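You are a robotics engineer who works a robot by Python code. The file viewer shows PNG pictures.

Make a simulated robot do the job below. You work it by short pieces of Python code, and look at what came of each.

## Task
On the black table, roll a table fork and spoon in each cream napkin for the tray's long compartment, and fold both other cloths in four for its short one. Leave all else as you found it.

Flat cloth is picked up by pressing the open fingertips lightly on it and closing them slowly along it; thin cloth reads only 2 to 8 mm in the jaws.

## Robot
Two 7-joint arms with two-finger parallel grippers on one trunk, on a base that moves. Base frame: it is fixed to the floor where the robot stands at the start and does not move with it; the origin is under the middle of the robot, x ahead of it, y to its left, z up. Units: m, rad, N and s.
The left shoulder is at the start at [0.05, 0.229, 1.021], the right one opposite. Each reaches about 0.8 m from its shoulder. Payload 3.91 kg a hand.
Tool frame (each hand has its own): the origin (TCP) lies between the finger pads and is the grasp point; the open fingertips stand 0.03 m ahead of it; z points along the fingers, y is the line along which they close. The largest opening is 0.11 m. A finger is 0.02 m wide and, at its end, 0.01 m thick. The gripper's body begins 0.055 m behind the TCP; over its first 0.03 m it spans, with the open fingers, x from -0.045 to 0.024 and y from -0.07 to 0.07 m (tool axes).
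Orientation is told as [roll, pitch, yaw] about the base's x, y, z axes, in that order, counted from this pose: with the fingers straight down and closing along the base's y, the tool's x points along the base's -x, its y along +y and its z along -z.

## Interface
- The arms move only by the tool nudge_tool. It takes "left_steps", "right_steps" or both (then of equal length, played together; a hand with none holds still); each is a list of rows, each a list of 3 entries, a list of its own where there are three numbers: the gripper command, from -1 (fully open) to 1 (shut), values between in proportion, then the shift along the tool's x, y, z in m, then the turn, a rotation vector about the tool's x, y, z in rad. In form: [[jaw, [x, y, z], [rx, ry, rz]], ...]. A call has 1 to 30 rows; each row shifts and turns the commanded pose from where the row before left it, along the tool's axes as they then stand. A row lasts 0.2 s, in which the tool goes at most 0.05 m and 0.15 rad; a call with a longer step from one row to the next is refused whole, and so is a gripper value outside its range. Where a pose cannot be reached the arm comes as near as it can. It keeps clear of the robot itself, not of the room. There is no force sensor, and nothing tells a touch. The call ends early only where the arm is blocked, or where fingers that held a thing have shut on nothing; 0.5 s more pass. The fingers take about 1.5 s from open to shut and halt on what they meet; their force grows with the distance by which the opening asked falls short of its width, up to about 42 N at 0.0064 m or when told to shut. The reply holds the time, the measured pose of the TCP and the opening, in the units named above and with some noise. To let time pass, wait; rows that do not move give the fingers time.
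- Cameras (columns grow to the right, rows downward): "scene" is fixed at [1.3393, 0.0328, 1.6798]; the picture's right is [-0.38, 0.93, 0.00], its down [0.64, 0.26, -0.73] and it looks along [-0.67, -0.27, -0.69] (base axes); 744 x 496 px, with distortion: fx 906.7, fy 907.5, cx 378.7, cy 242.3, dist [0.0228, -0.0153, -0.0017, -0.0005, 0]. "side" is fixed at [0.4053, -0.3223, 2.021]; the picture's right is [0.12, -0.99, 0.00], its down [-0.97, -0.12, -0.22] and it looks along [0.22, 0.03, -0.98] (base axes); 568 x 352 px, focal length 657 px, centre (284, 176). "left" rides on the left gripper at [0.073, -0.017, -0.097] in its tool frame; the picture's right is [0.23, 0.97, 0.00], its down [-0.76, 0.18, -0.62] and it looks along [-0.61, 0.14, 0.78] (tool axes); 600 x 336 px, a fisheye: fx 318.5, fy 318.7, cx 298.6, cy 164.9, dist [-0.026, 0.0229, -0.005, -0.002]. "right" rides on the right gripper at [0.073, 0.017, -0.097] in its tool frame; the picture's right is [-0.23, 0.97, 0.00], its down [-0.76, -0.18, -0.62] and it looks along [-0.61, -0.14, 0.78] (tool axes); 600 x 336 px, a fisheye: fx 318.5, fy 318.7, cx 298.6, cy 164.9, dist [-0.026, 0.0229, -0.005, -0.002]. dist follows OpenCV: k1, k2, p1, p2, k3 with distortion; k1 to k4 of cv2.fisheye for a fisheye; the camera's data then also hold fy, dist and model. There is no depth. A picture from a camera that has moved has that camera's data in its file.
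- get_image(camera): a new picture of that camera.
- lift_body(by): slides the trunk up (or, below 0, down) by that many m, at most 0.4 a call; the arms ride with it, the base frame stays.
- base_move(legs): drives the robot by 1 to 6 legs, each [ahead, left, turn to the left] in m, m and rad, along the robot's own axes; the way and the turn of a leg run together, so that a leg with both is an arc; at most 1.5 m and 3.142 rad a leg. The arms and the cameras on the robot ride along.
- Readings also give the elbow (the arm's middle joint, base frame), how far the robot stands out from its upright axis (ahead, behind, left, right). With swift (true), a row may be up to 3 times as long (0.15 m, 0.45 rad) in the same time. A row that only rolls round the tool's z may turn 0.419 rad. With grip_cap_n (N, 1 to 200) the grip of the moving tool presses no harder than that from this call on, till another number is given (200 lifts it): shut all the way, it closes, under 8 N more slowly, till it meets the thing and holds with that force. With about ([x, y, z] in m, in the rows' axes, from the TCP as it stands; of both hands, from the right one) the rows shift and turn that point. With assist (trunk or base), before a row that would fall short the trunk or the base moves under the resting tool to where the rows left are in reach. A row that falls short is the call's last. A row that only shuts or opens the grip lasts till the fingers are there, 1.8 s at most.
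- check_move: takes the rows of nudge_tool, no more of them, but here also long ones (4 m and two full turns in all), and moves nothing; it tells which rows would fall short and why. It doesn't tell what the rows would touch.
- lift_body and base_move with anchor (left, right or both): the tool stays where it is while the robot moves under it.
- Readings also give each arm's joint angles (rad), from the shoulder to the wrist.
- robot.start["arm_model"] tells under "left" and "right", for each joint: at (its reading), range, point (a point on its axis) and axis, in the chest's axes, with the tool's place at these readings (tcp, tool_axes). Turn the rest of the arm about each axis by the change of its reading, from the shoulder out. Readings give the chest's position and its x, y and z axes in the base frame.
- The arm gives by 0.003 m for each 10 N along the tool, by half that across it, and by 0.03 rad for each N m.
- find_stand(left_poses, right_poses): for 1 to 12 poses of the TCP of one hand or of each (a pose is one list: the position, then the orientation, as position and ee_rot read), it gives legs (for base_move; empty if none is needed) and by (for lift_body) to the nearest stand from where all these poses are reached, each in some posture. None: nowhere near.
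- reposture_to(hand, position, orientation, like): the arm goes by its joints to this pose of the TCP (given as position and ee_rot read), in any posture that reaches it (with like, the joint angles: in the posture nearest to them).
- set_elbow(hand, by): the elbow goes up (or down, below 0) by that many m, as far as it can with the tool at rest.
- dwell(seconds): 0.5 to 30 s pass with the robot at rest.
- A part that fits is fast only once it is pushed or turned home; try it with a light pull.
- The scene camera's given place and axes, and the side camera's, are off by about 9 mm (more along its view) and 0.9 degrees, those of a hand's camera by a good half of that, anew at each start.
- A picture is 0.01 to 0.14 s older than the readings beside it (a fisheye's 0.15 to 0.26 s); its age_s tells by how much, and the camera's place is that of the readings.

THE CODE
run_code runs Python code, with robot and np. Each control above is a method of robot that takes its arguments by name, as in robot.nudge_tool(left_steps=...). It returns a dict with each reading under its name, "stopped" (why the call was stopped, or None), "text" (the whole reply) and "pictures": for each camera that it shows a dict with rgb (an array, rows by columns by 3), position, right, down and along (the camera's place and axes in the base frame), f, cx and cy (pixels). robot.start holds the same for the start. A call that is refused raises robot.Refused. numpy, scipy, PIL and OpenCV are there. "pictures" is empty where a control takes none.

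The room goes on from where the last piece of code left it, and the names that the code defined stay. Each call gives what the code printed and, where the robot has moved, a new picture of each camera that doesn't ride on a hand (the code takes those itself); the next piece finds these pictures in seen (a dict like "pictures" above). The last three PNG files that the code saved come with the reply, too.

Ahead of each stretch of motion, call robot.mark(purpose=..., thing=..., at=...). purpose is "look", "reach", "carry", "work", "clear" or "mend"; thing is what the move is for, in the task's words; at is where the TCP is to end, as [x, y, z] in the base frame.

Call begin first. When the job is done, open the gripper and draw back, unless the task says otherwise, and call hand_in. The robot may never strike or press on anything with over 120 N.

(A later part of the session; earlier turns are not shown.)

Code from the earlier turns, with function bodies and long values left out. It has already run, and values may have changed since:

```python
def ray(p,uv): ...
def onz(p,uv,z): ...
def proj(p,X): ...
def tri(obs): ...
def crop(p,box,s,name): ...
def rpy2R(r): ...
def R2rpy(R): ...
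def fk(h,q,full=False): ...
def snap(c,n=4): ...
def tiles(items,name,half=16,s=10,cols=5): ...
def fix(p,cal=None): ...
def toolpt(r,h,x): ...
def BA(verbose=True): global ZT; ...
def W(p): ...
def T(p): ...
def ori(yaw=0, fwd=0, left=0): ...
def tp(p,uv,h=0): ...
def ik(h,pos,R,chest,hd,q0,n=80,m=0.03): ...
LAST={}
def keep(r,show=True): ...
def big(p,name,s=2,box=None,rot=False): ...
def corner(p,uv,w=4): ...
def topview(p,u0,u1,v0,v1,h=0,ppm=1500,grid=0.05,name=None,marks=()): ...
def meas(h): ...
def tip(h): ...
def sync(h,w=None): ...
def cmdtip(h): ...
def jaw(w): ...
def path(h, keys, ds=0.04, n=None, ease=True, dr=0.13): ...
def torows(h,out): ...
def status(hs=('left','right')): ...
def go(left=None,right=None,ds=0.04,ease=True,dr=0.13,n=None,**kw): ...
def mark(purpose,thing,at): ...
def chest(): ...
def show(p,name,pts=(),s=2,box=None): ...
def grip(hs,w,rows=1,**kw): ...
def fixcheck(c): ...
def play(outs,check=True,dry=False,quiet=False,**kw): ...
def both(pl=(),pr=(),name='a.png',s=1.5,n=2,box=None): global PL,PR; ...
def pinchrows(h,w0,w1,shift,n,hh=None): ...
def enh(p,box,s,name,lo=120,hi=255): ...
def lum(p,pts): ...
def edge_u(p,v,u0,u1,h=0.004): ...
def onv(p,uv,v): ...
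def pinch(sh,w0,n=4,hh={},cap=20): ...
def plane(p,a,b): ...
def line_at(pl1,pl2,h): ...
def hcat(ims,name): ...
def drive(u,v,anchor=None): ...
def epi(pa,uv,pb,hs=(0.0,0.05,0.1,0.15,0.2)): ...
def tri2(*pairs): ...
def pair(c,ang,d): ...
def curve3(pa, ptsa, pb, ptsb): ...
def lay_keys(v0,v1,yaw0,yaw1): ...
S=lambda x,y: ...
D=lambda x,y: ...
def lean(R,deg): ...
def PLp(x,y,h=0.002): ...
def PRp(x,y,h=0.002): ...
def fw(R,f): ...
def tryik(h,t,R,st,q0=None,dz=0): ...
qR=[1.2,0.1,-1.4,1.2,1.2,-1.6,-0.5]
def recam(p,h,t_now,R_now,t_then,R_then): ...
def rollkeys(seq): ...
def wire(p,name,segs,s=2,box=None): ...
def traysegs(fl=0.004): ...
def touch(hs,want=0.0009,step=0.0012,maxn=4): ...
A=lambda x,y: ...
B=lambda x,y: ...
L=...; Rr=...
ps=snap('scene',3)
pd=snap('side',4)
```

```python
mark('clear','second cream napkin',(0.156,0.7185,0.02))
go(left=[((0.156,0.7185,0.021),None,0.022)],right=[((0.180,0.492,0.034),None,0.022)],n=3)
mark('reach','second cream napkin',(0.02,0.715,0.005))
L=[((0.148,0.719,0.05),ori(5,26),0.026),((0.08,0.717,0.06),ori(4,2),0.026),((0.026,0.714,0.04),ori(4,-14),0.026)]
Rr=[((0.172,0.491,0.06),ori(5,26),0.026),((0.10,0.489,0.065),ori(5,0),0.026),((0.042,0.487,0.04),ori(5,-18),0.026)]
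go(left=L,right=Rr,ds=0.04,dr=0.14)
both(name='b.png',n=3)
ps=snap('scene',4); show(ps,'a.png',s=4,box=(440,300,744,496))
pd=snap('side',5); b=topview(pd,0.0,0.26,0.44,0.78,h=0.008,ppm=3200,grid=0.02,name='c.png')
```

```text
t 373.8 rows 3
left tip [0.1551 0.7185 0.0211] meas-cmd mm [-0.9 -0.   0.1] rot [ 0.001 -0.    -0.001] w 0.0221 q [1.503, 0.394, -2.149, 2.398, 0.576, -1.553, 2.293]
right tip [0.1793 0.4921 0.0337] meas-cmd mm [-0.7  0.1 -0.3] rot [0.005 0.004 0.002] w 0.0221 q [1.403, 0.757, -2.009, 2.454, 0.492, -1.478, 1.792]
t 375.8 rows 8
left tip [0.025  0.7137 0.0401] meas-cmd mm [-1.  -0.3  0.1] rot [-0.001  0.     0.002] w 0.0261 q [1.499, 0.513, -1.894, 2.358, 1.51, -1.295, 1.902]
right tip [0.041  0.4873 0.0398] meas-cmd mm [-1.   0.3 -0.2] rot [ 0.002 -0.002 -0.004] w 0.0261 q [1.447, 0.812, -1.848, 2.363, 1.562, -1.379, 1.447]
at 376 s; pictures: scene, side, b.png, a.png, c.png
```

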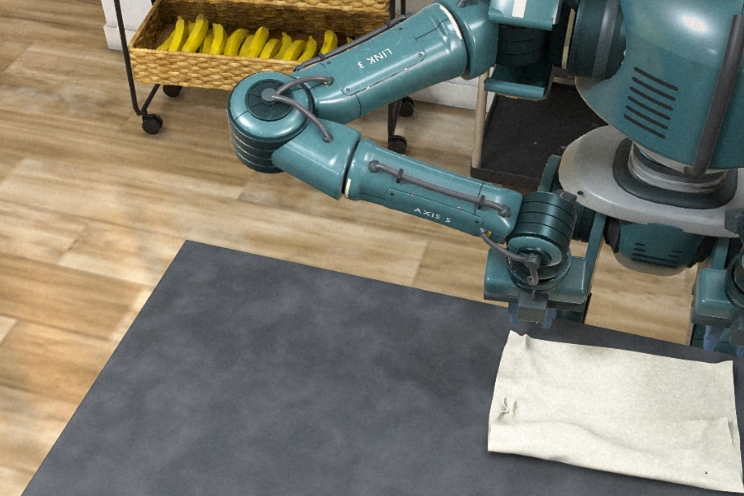

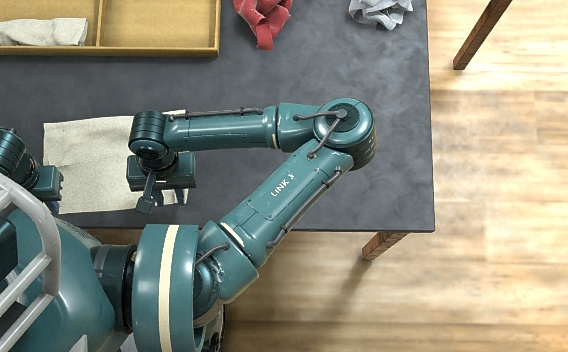

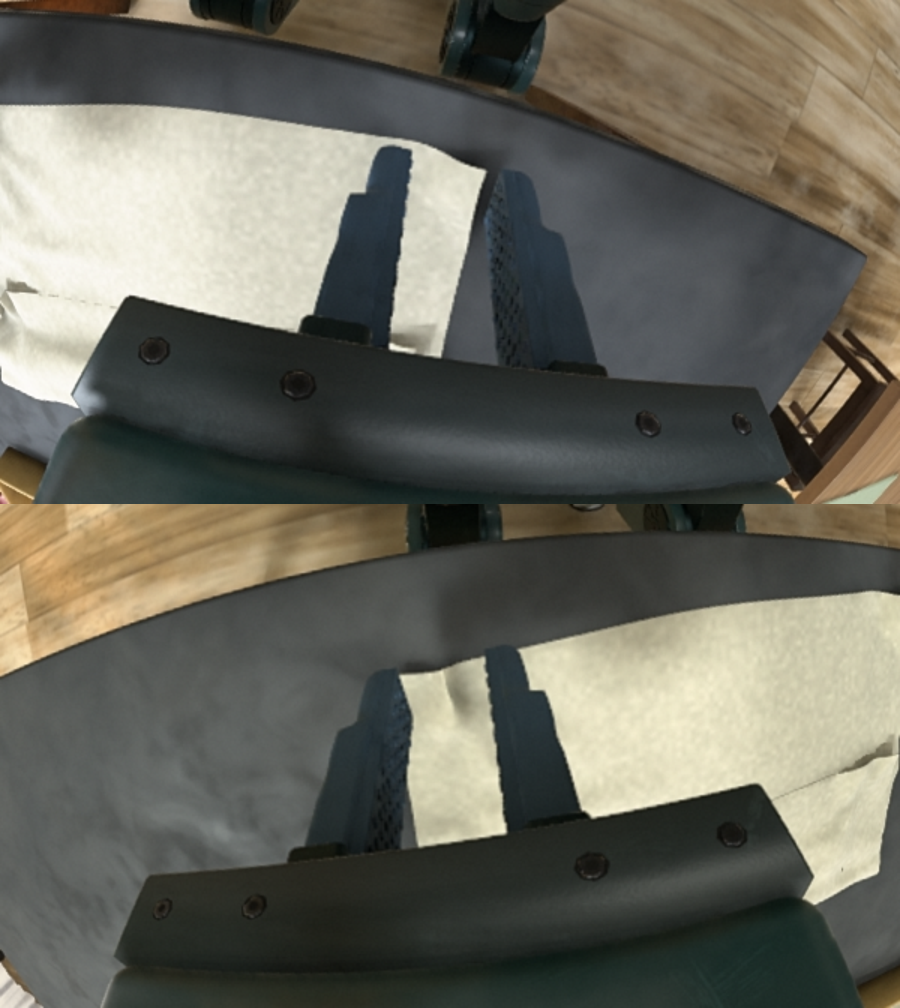

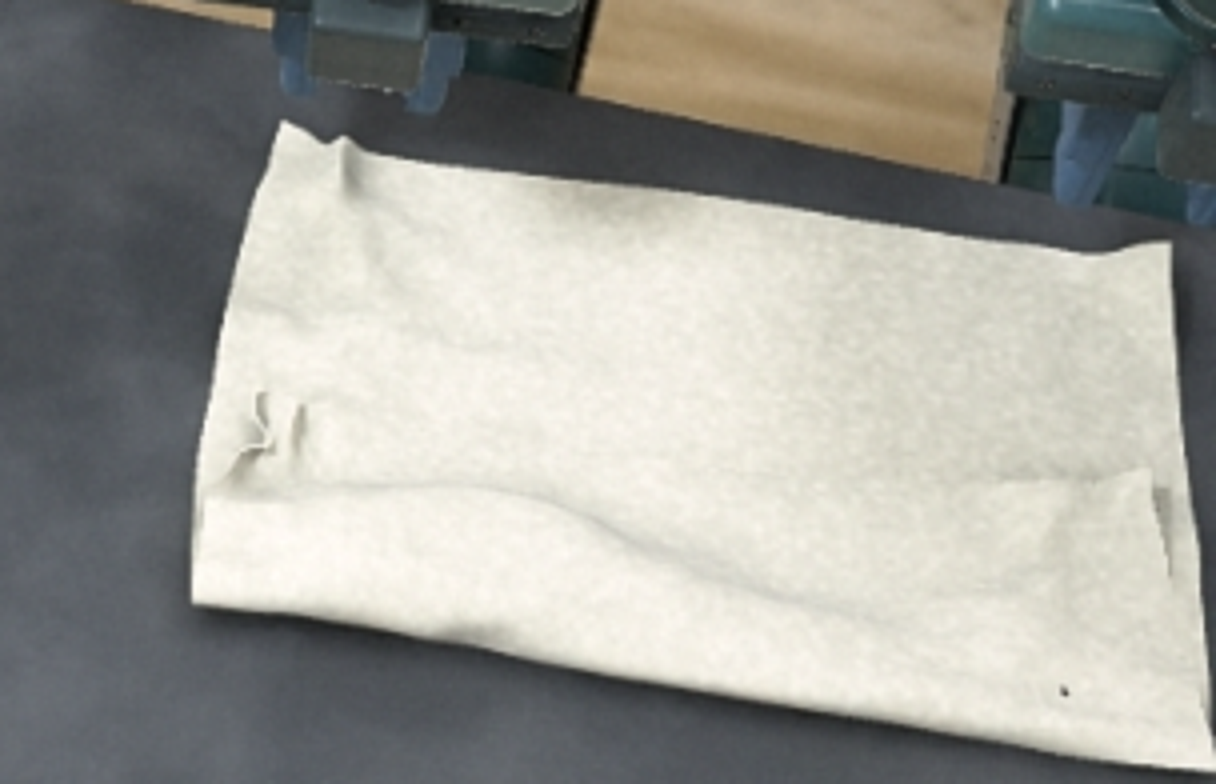

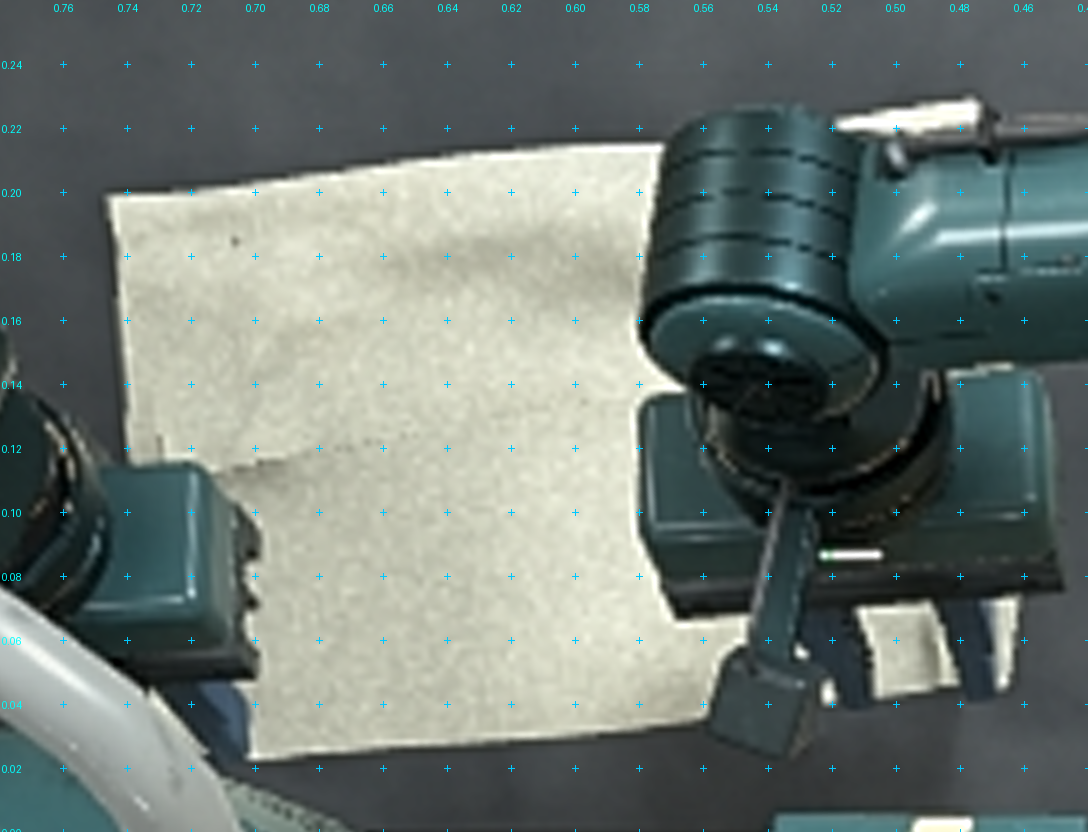

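```python
print(PLp(487,171),PLp(440,149),PLp(390,139),PLp(330,128)); print(PRp(400,674),PRp(440,671),PRp(480,657),PRp(540,643))
go(left=[((0.021,0.713,0.0054),None,0.026)],right=[((0.041,0.485,0.0069),None,0.026)],ds=0.016)
pinch({'left':(0,-0.010,0),'right':(0,0.010,0)},0.026)
assert min(LAST['left_grip_width'],LAST['right_grip_width'])>0.0009
both(name='b.png',n=2)
```

```text
[0.0256 0.7327 0.002 ] [0.0221 0.7124 0.002 ] [0.0233 0.693  0.002 ] [0.0247 0.6696 0.002 ]
[0.0426 0.4666 0.002 ] [0.0436 0.4825 0.002 ] [0.04   0.4987 0.002 ] [0.0371 0.5226 0.002 ]
t 376.9 rows 4
left tip [0.02   0.7128 0.007 ] meas-cmd mm [-1.  -0.2  1.6] rot [-0.001 -0.001  0.002] w 0.0261 q [1.44, 0.489, -1.974, 2.321, 1.4, -1.246, 1.915]
right tip [0.0402 0.4859 0.0093] meas-cmd mm [-0.8  0.9  2.4] rot [ 0.002 -0.002 -0.004] w 0.0264 q [1.377, 0.799, -1.895, 2.318, 1.47, -1.339, 1.428]
t 378.6 rows 5
left tip [0.0202 0.7023 0.0074] meas-cmd mm [-0.8 -0.7  2. ] rot [-0.001 -0.003 -0.002] w 0.0013 q [1.433, 0.45, -1.96, 2.302, 1.407, -1.251, 1.93]
right tip [0.0403 0.4952 0.0091] meas-cmd mm [-0.7  0.2  2.2] rot [-0.     0.    -0.001] w 0.0017 q [1.372, 0.763, -1.885, 2.307, 1.475, -1.342, 1.452]
at 379 s; pictures: scene, side, b.png
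```

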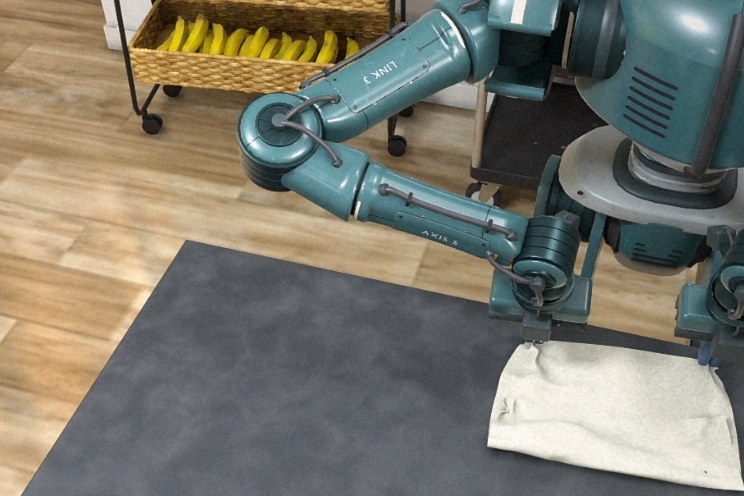

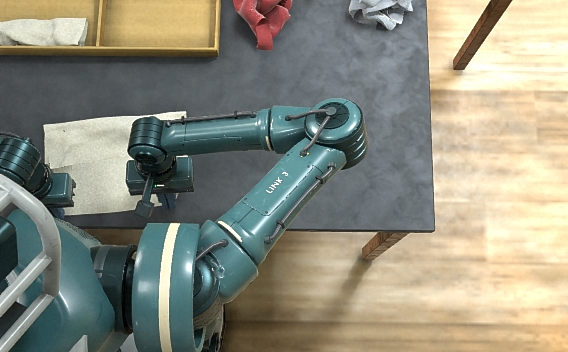

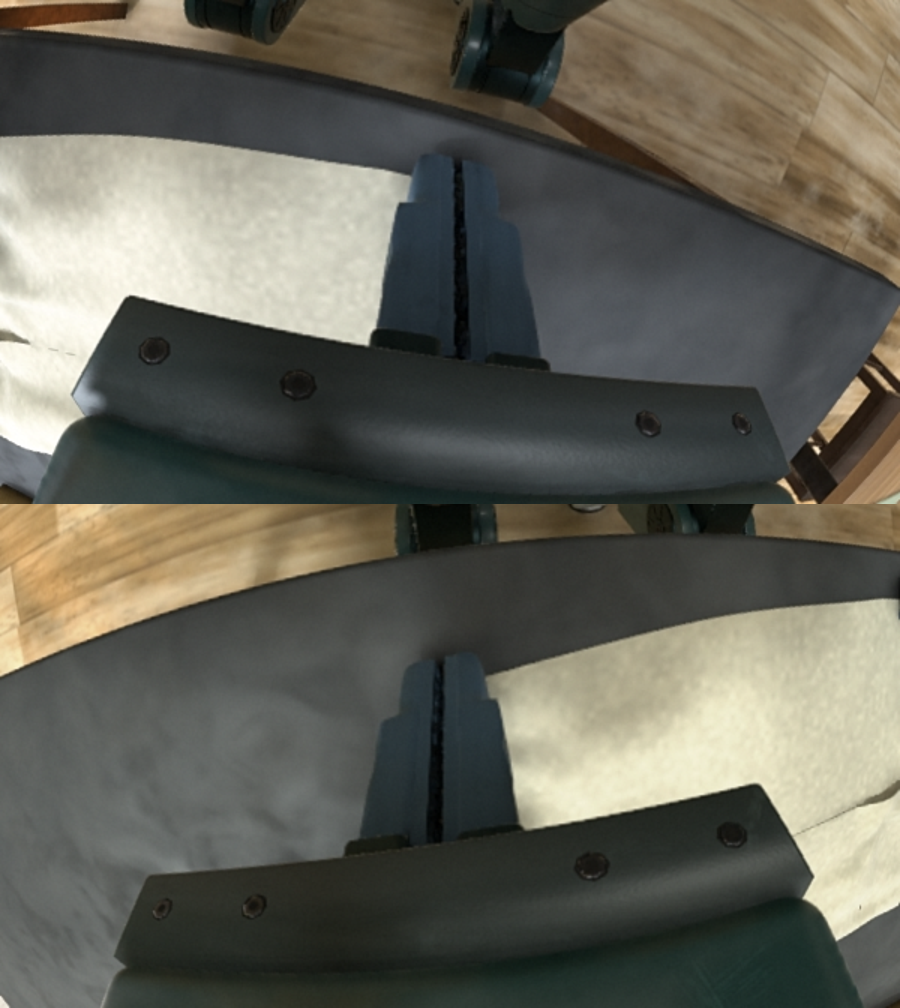

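```python
Rr=[((0.055,0.495,0.04),ori(5,-19),None),((0.10,0.498,0.082),ori(5,-21),None),((0.165,0.503,0.092),ori(5,-23),None),((0.222,0.508,0.064),ori(5,-25),None),((0.253,0.510,0.022),ori(5,-26),None)]
L=[((0.036,0.7045,0.04),ori(5,-16),None),((0.083,0.708,0.085),ori(5,-19),None),((0.15,0.713,0.095),ori(5,-22),None),((0.208,0.718,0.064),ori(5,-25),None),((0.238,0.7205,0.017),ori(5,-26),None)]
c=go(left=L,right=Rr,ds=0.026,dry=True)
if fixcheck(c):
    mark('work','second cream napkin',(0.238,0.7205,0.017))
    go(left=L,right=Rr,ds=0.026)
    both(name='b.png',n=2)
    pd=snap('side',5); b=topview(pd,0.10,0.32,0.44,0.78,h=0.012,ppm=3200,grid=0.02,name='c.png')
```

```text
13 every row is in reach
t 381.6 rows 13
left tip [0.2364 0.7202 0.0174] meas-cmd mm [-1.6 -0.3  0.4] rot [ 0.001  0.002 -0.   ] w 0.0017 q [1.429, 0.367, -1.784, 1.36, 1.878, -1.539, 1.049]
right tip [0.2525 0.5101 0.0222] meas-cmd mm [-0.5  0.1  0.2] rot [ 0.002 -0.004 -0.   ] w 0.0017 q [1.421, 0.433, -1.747, 1.333, 1.845, -1.592, 0.787]
at 382 s; pictures: scene, side, b.png, c.png
```

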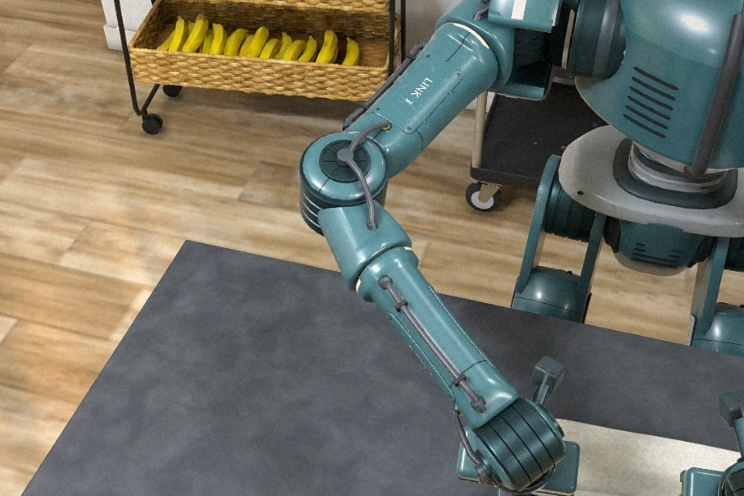

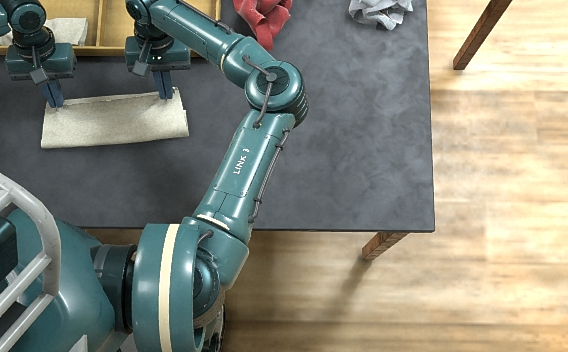

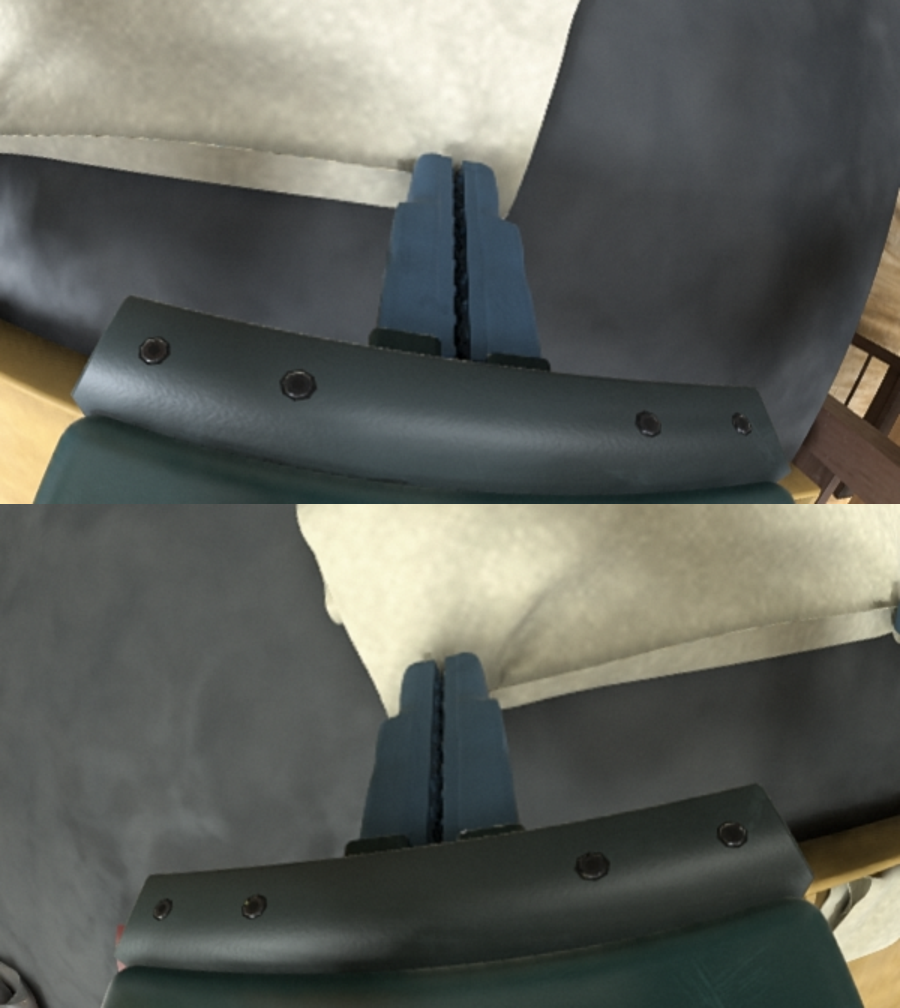

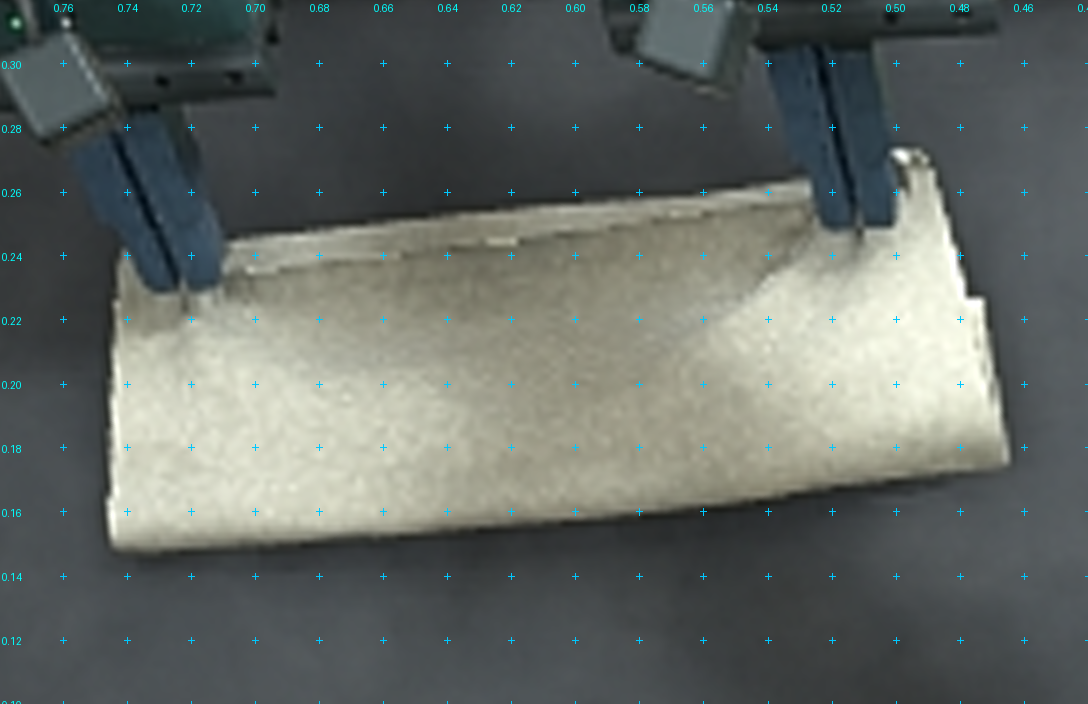

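```python
st=T(chest()[0])[:2]; print(st,chest()[0][2])
for u in (0.445,0.46):
    for f in (15,20,25,30):
        out=[]
        for s in (22,30,36):
            q,e=tryik('right',(u,0.797,0.018),fw(lean(ori(90),-s),f),st,qR,chest()[0][2]-1.1405); out.append('%d: e%.3f q4 %.2f q2 %.2f'%(s,e,q[3],q[1]))
        print(u,f,out)
```

```text
[-0.1775  0.6346] 1.1415
0.445 15 ['22: e0.009 q4 0.31 q2 -0.37', '30: e0.001 q4 0.22 q2 -0.37', '36: e0.000 q4 0.32 q2 -0.31']
0.445 20 ['22: e0.000 q4 0.40 q2 -0.35', '30: e0.000 q4 0.53 q2 -0.25', '36: e0.000 q4 0.56 q2 -0.21']
0.445 25 ['22: e0.000 q4 0.61 q2 -0.26', '30: e0.000 q4 0.69 q2 -0.18', '36: e0.000 q4 0.70 q2 -0.15']
0.445 30 ['22: e0.000 q4 0.74 q2 -0.20', '30: e0.000 q4 0.80 q2 -0.13', '36: e0.000 q4 0.80 q2 -0.10']
0.46 15 ['22: e0.020 q4 0.28 q2 -0.37', '30: e0.021 q4 0.06 q2 -0.37', '36: e0.016 q4 0.06 q2 -0.37']
0.46 20 ['22: e0.009 q4 0.31 q2 -0.37', '30: e0.001 q4 0.22 q2 -0.37', '36: e0.000 q4 0.27 q2 -0.33']
0.46 25 ['22: e0.000 q4 0.39 q2 -0.35', '30: e0.000 q4 0.51 q2 -0.26', '36: e0.000 q4 0.53 q2 -0.22']
0.46 30 ['22: e0.000 q4 0.59 q2 -0.26', '30: e0.000 q4 0.66 q2 -0.19', '36: e0.000 q4 0.66 q2 -0.16']
at 382 s; pictures: none, as the robot has not moved
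```

```python
mark('clear','second cream napkin',(0.239,0.7275,0.014))
go(left=[((0.238,0.7275,0.0145),None,0.022)],right=[((0.255,0.503,0.019),None,0.022)],n=3)
mark('reach','second rolled napkin',(0.18,0.692,0.003))
RL=ori(-84); RR=lean(ori(96),-26)
L=[((0.247,0.729,0.05),ori(-4,-20),0.03),((0.215,0.72,0.07),ori(-45,-8),0.052),((0.179,0.696,0.055),RL,0.068)]
Rr=[((0.264,0.503,0.055),ori(12,-20),0.03),((0.23,0.54,0.075),lean(ori(55,-8),-12),0.052),((0.19,0.582,0.06),RR,0.07)]
go(left=L,right=Rr,ds=0.04,dr=0.14)
both(n=3)
pd=snap('side',5); ps=snap('scene',3)
b=topview(pd,0.10,0.32,0.44,0.78,h=0.012,ppm=3200,grid=0.02,name='b.png')
show(ps,'scene.png',s=4,box=(440,340,744,496))
```

```text
t 382.5 rows 3
left tip [0.2366 0.7271 0.0152] meas-cmd mm [-1.4 -0.4  0.7] rot [ 0.001  0.002 -0.   ] w 0.0224 q [1.426, 0.384, -1.785, 1.368, 1.871, -1.538, 1.04]
right tip [0.2541 0.5033 0.0184] meas-cmd mm [-0.9  0.3 -0.6] rot [ 0.002 -0.004 -0.   ] w 0.0221 q [1.414, 0.445, -1.747, 1.328, 1.838, -1.59, 0.77]
t 385.9 rows 14
left tip [0.178  0.6958 0.0558] meas-cmd mm [-1.  -0.2  0.8] rot [-0.     0.001  0.001] w 0.0667 q [1.548, 0.487, -1.782, 2.035, 1.454, -1.381, 0.099]
right tip [0.1888 0.5826 0.0597] meas-cmd mm [-1.2  0.6 -0.3] rot [ 0.003 -0.004  0.001] w 0.0709 q [1.372, 0.766, -1.644, 2.065, 1.522, -1.03, -0.424]
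at 386 s; pictures: scene, side, a.png, b.png, scene.png
```

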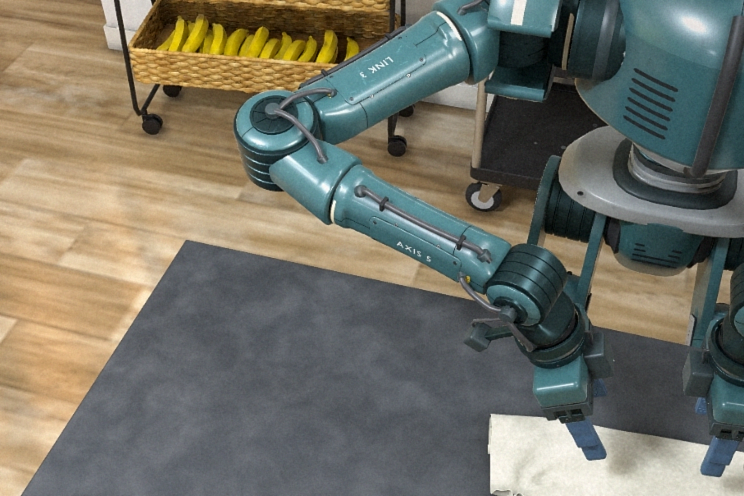

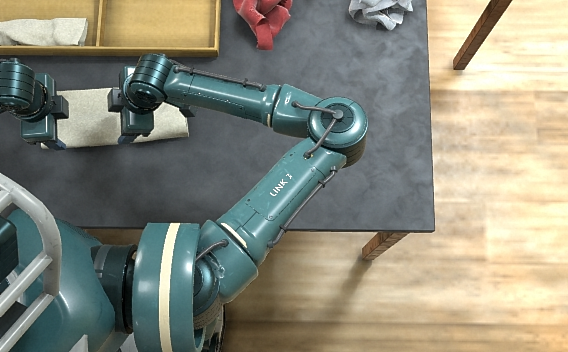

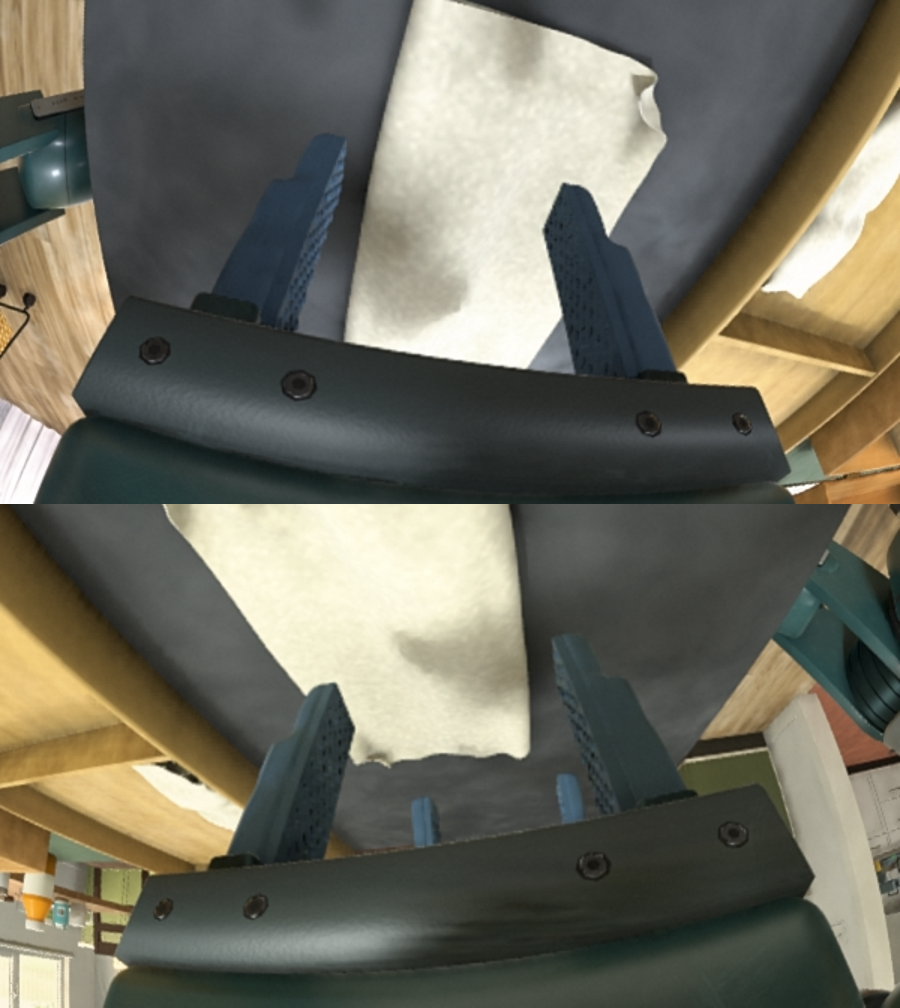

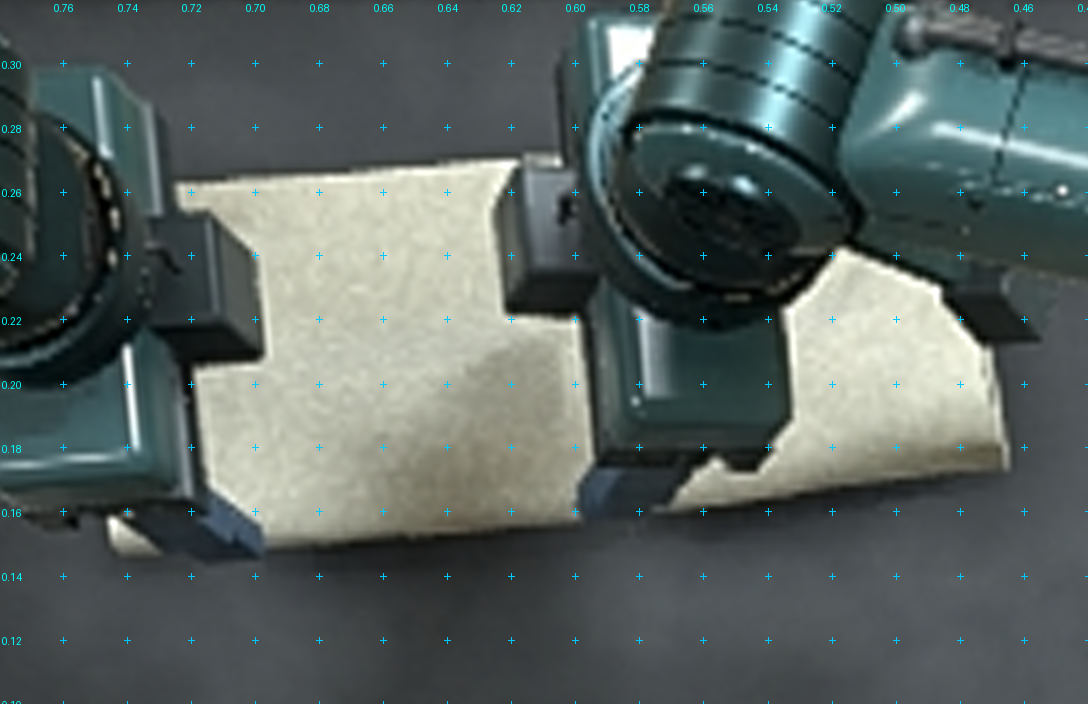

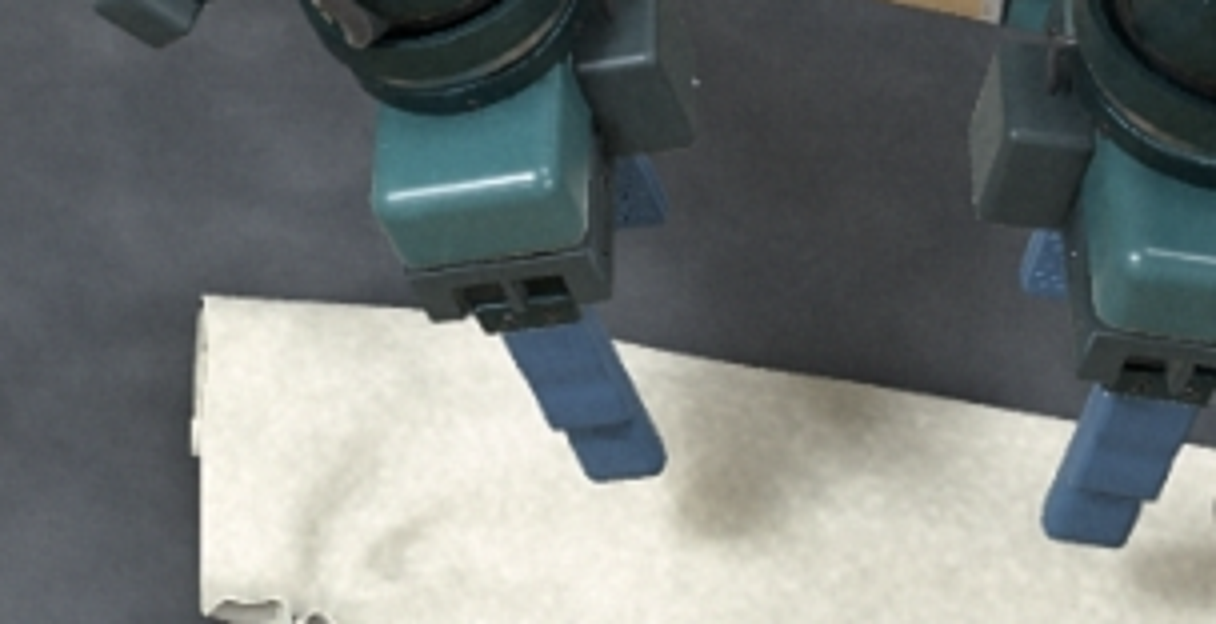

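```python
go(left=[((0.1765,0.691,0.03),RL,0.067),((0.1765,0.69,0.0028),RL,0.067)],right=[((0.186,0.598,0.035),RR,0.071),((0.1855,0.608,0.0078),RR,0.071)],ds=0.016)
both(name='b.png')
```

```text
t 387.4 rows 5
left tip [0.1753 0.69   0.0035] meas-cmd mm [-1.2 -0.   0.7] rot [-0.     0.001  0.002] w 0.0663 q [1.463, 0.443, -1.866, 1.976, 1.34, -1.3, 0.117]
right tip [0.1846 0.6086 0.0085] meas-cmd mm [-0.9  0.6  0.7] rot [ 0.001 -0.004 -0.   ] w 0.0709 q [1.274, 0.665, -1.7, 1.984, 1.386, -0.955, -0.375]
at 387 s; pictures: scene, side, b.png
```

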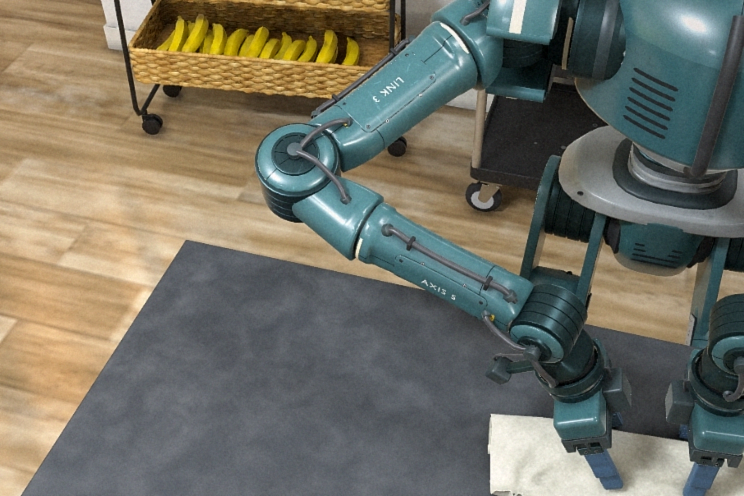

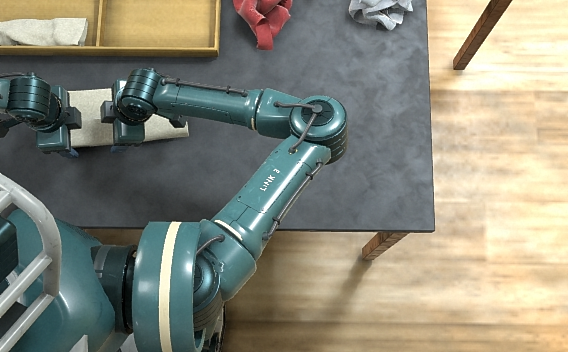

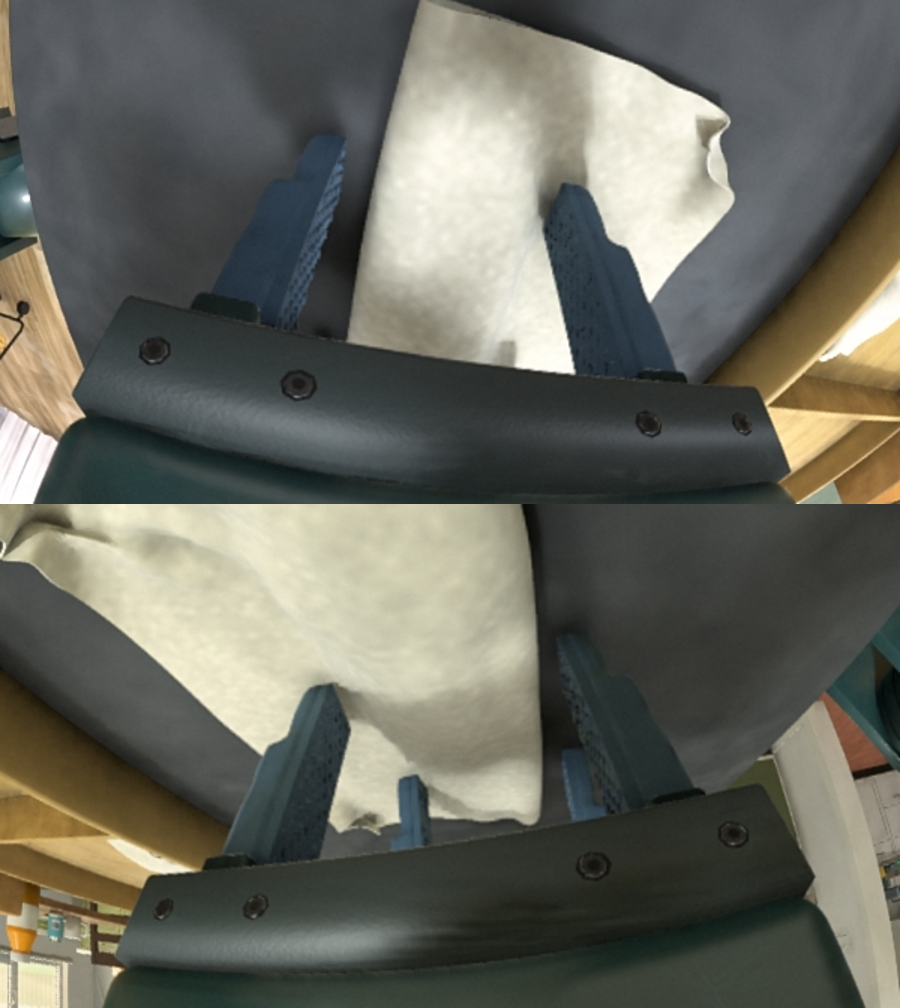

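```python
try:
    pinch({'left':(0.006,0.0006,0),'right':(0.008,0.0008,0)},{'left':0.067,'right':0.071},n=7,cap=14)
except RuntimeError as e:
    print(e)
both(name='b.png')
ps=snap('scene',3); show(ps,'scene.png',s=4,box=(440,340,744,496))
```

```text
t 390.0 rows 8
left tip [0.1821 0.6911 0.0036] meas-cmd mm [-0.4  0.5  0.8] rot [ 0.001 -0.007  0.002] w 0.0304 q [1.461, 0.445, -1.864, 1.96, 1.337, -1.299, 0.103]
right tip [0.1928 0.6093 0.0084] meas-cmd mm [-0.7  0.5  0.6] rot [ 0.006 -0.006 -0.002] w 0.0327 q [1.283, 0.656, -1.707, 1.955, 1.408, -0.942, -0.401]
at 392 s; pictures: scene, side, b.png, scene.png
```

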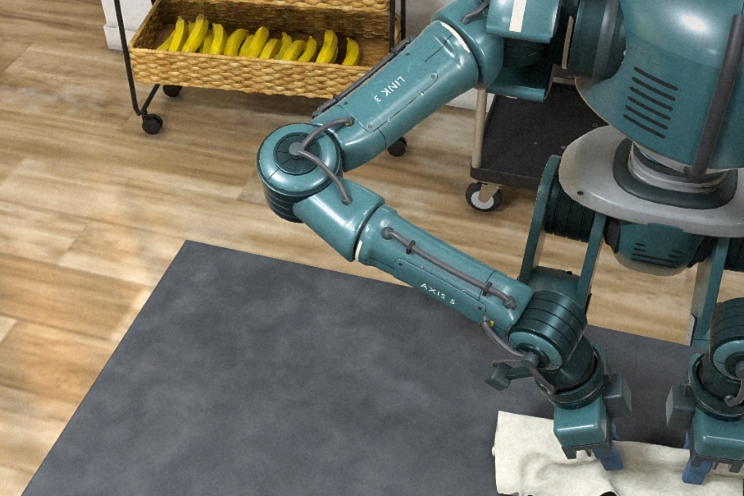

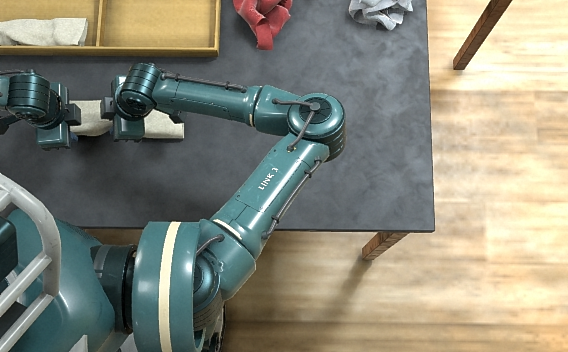

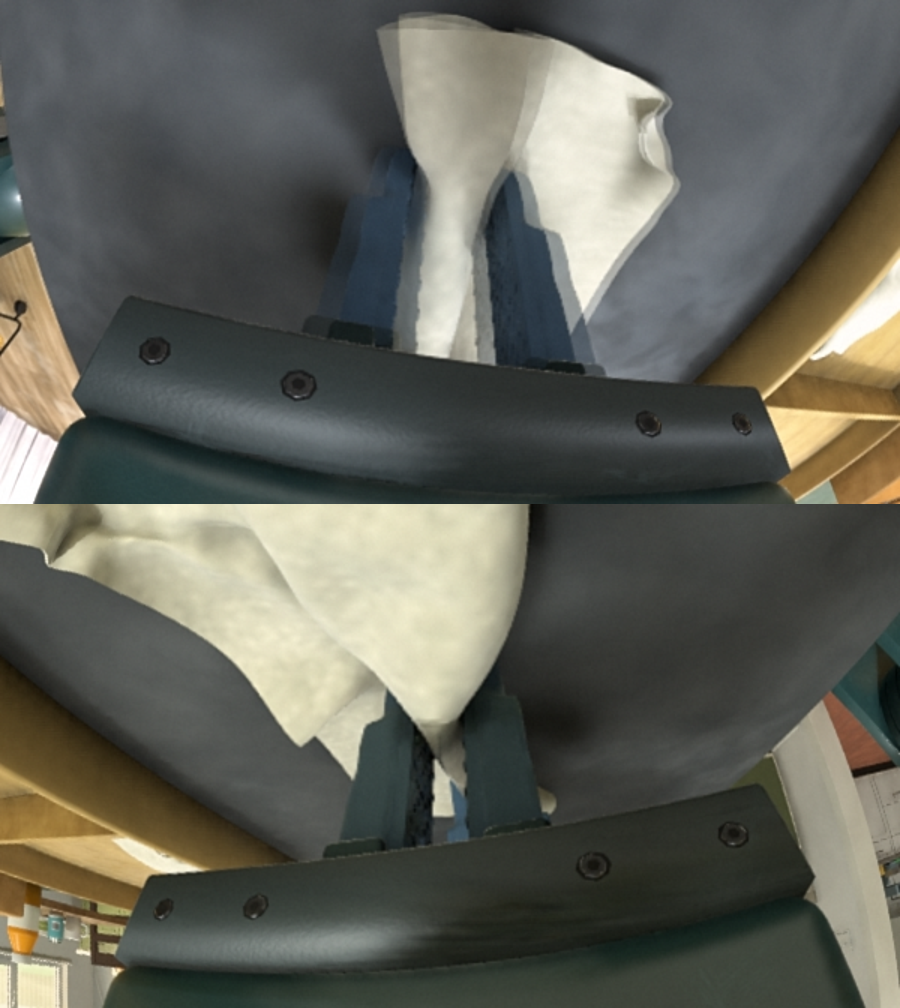

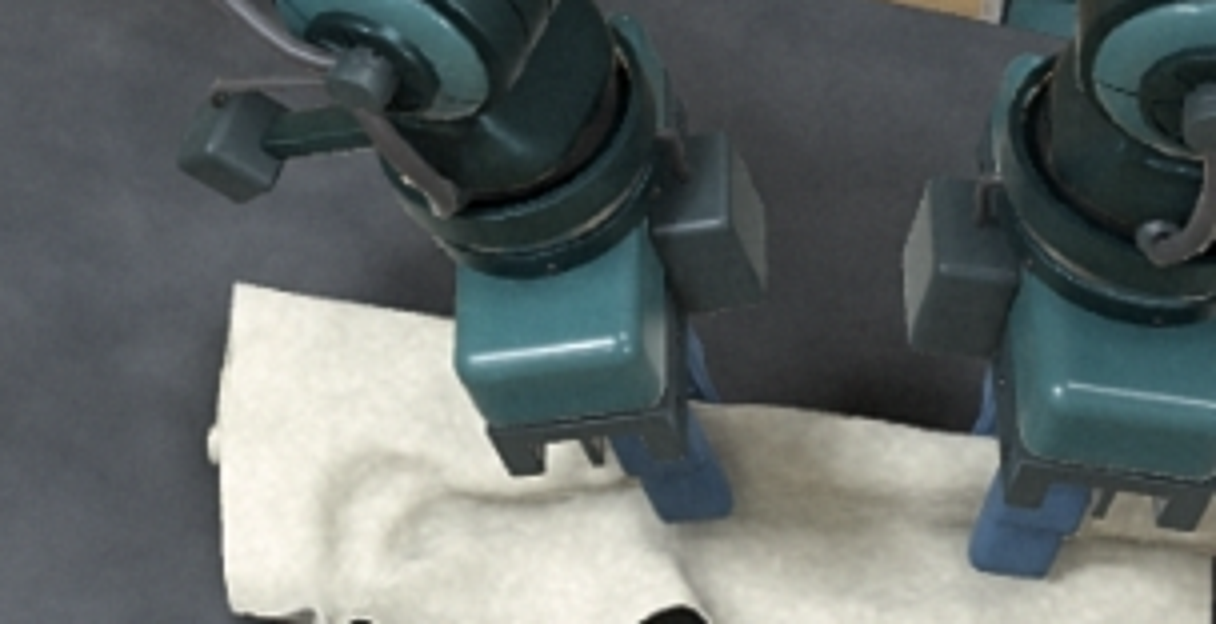

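```python
import inspect
both(name='a.png',n=2)
ps=snap('scene',2);show(ps,'b.png',s=1.5)
pd=snap('side',2);show(pd,'c.png',s=2)
```

```text
at 392 s; pictures: a.png, b.png, c.png
```

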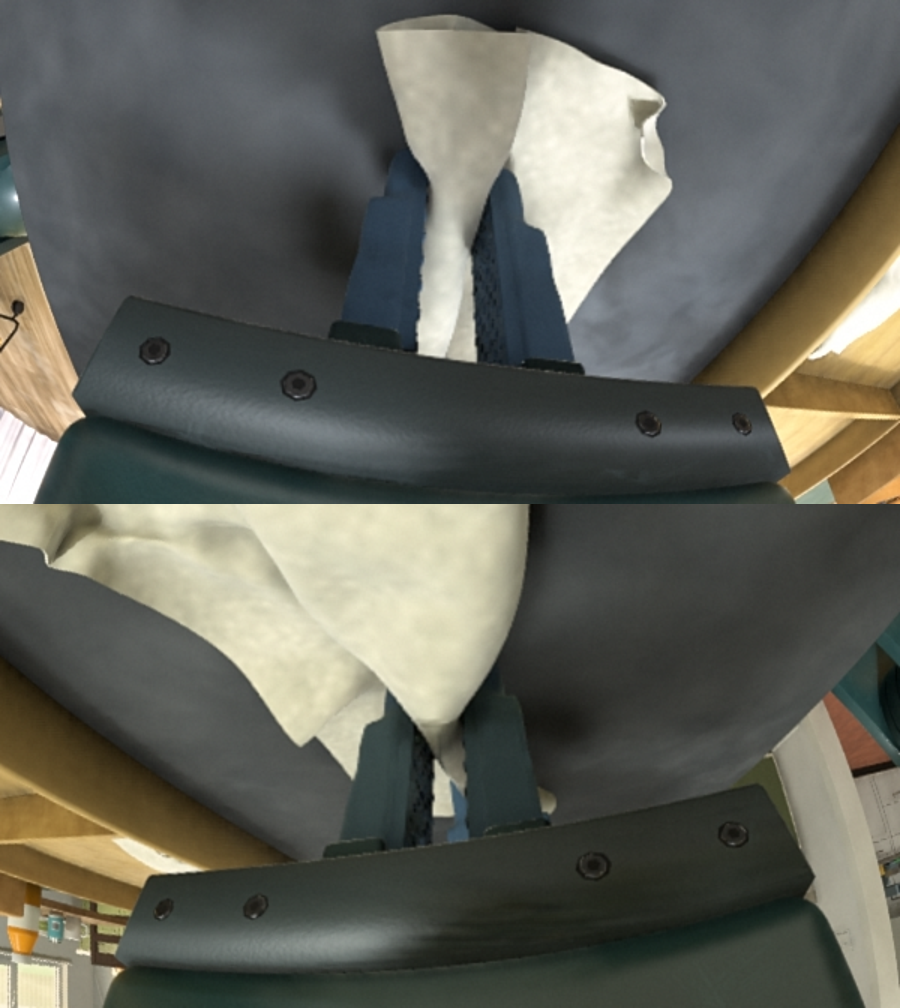

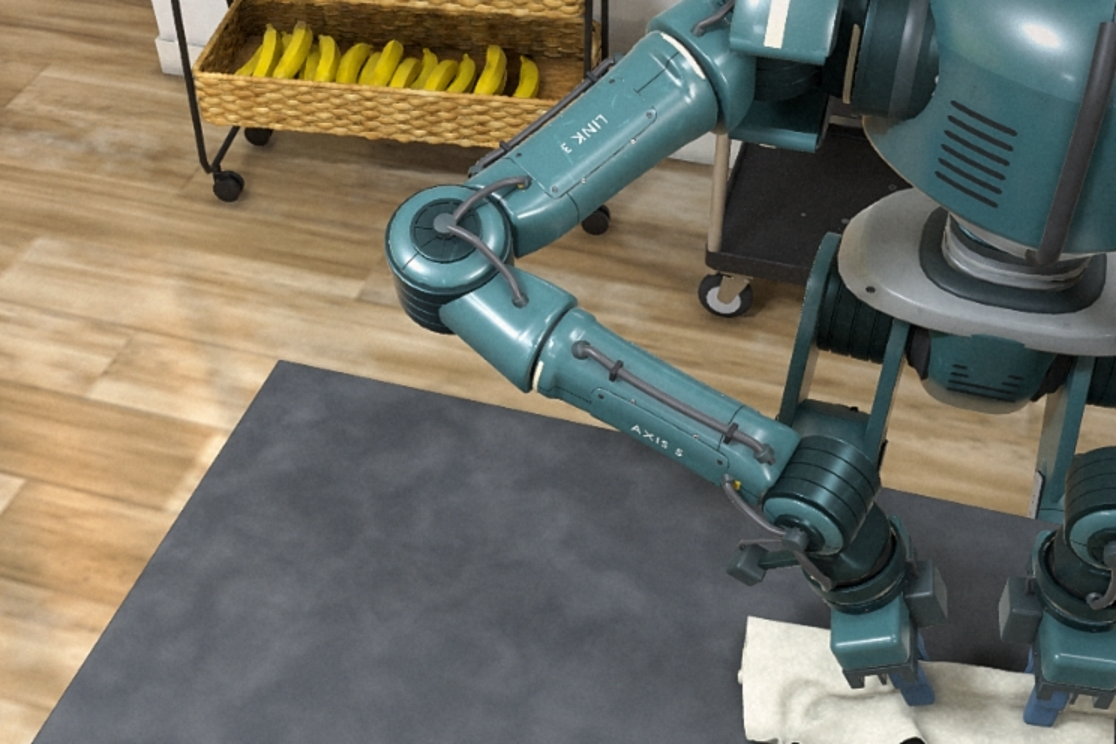

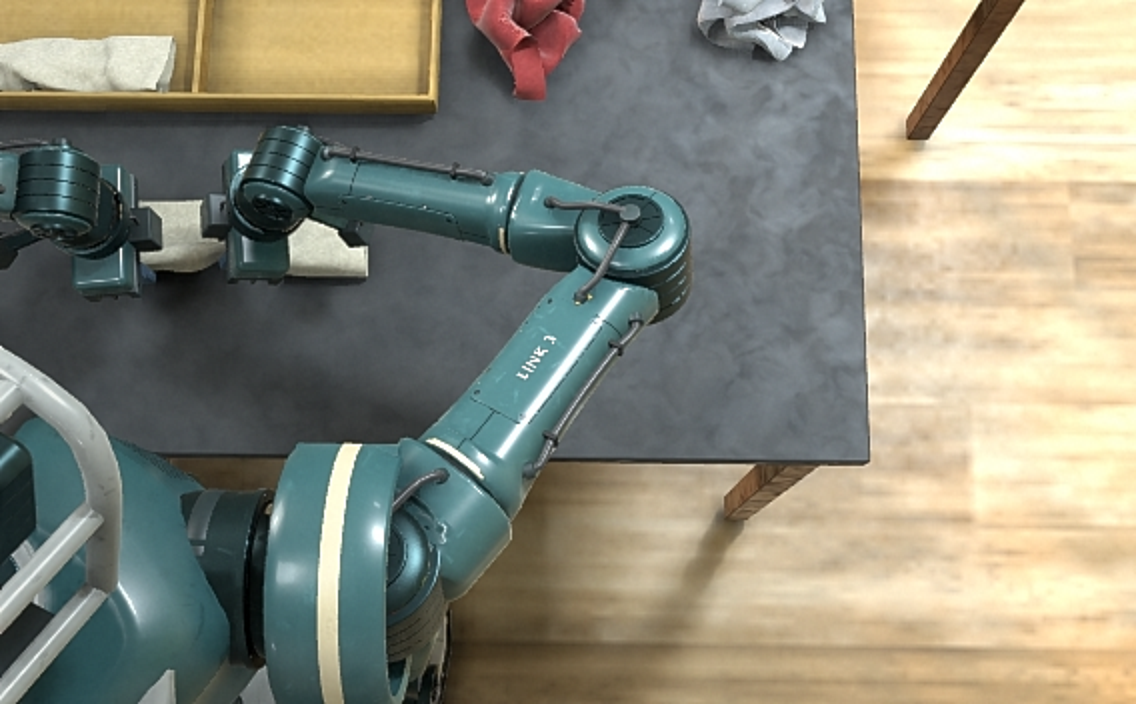

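```python
r=keep(robot.dwell(seconds=0.5),False);status()
tR0=cmdtip('right');tL0=cmdtip('left');print(tR0,tL0)
d0=tL0-tR0
def rk2(u,v,h,yaw=90,f=0,w=None):
    a=np.radians(yaw-96);Rz=np.array([[np.cos(a),-np.sin(a),0],[np.sin(a),np.cos(a),0],[0,0,1]])
    pr=np.array([u,v,h+0.005]);pl=pr+Rz@d0
    return (pl,fw(ori(yaw-180),f),w),(pr,fw(lean(ori(yaw),-26),f),w)
def gok(keys,**kw):
    ks=[rk2(*k) for k in keys]
    return go(left=[k[0] for k in ks],right=[k[1] for k in ks],**kw)
print(rk2(0.2,0.6,0.1))
```

```text
left tip [0.1824 0.6909 0.0037] meas-cmd mm [-0.1  0.3  0.9] rot [-0.001 -0.009  0.005] w 0.0155 q [1.461, 0.447, -1.864, 1.962, 1.333, -1.297, 0.105]
right tip [0.1915 0.6094 0.0088] meas-cmd mm [-2.   0.6  1. ] rot [0.002 0.003 0.01 ] w 0.0102 q [1.285, 0.651, -1.705, 1.95, 1.424, -0.951, -0.415]
[0.1935 0.6088 0.0078] [0.1825 0.6906 0.0028]
((array([0.1976, 0.6825, 0.1   ]), array([[-0.1083,  0.9941,  0.    ],
       [ 0.9941,  0.1083,  0.    ],
       [ 0.    ,  0.    , -1.    ]]), None), (array([0.2  , 0.6  , 0.105]), array([[ 0.0973, -0.9941, -0.0475],
       [-0.8935, -0.1083,  0.4358],
       [-0.4384,  0.    , -0.8988]]), None))
at 392 s; pictures: scene, side
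```

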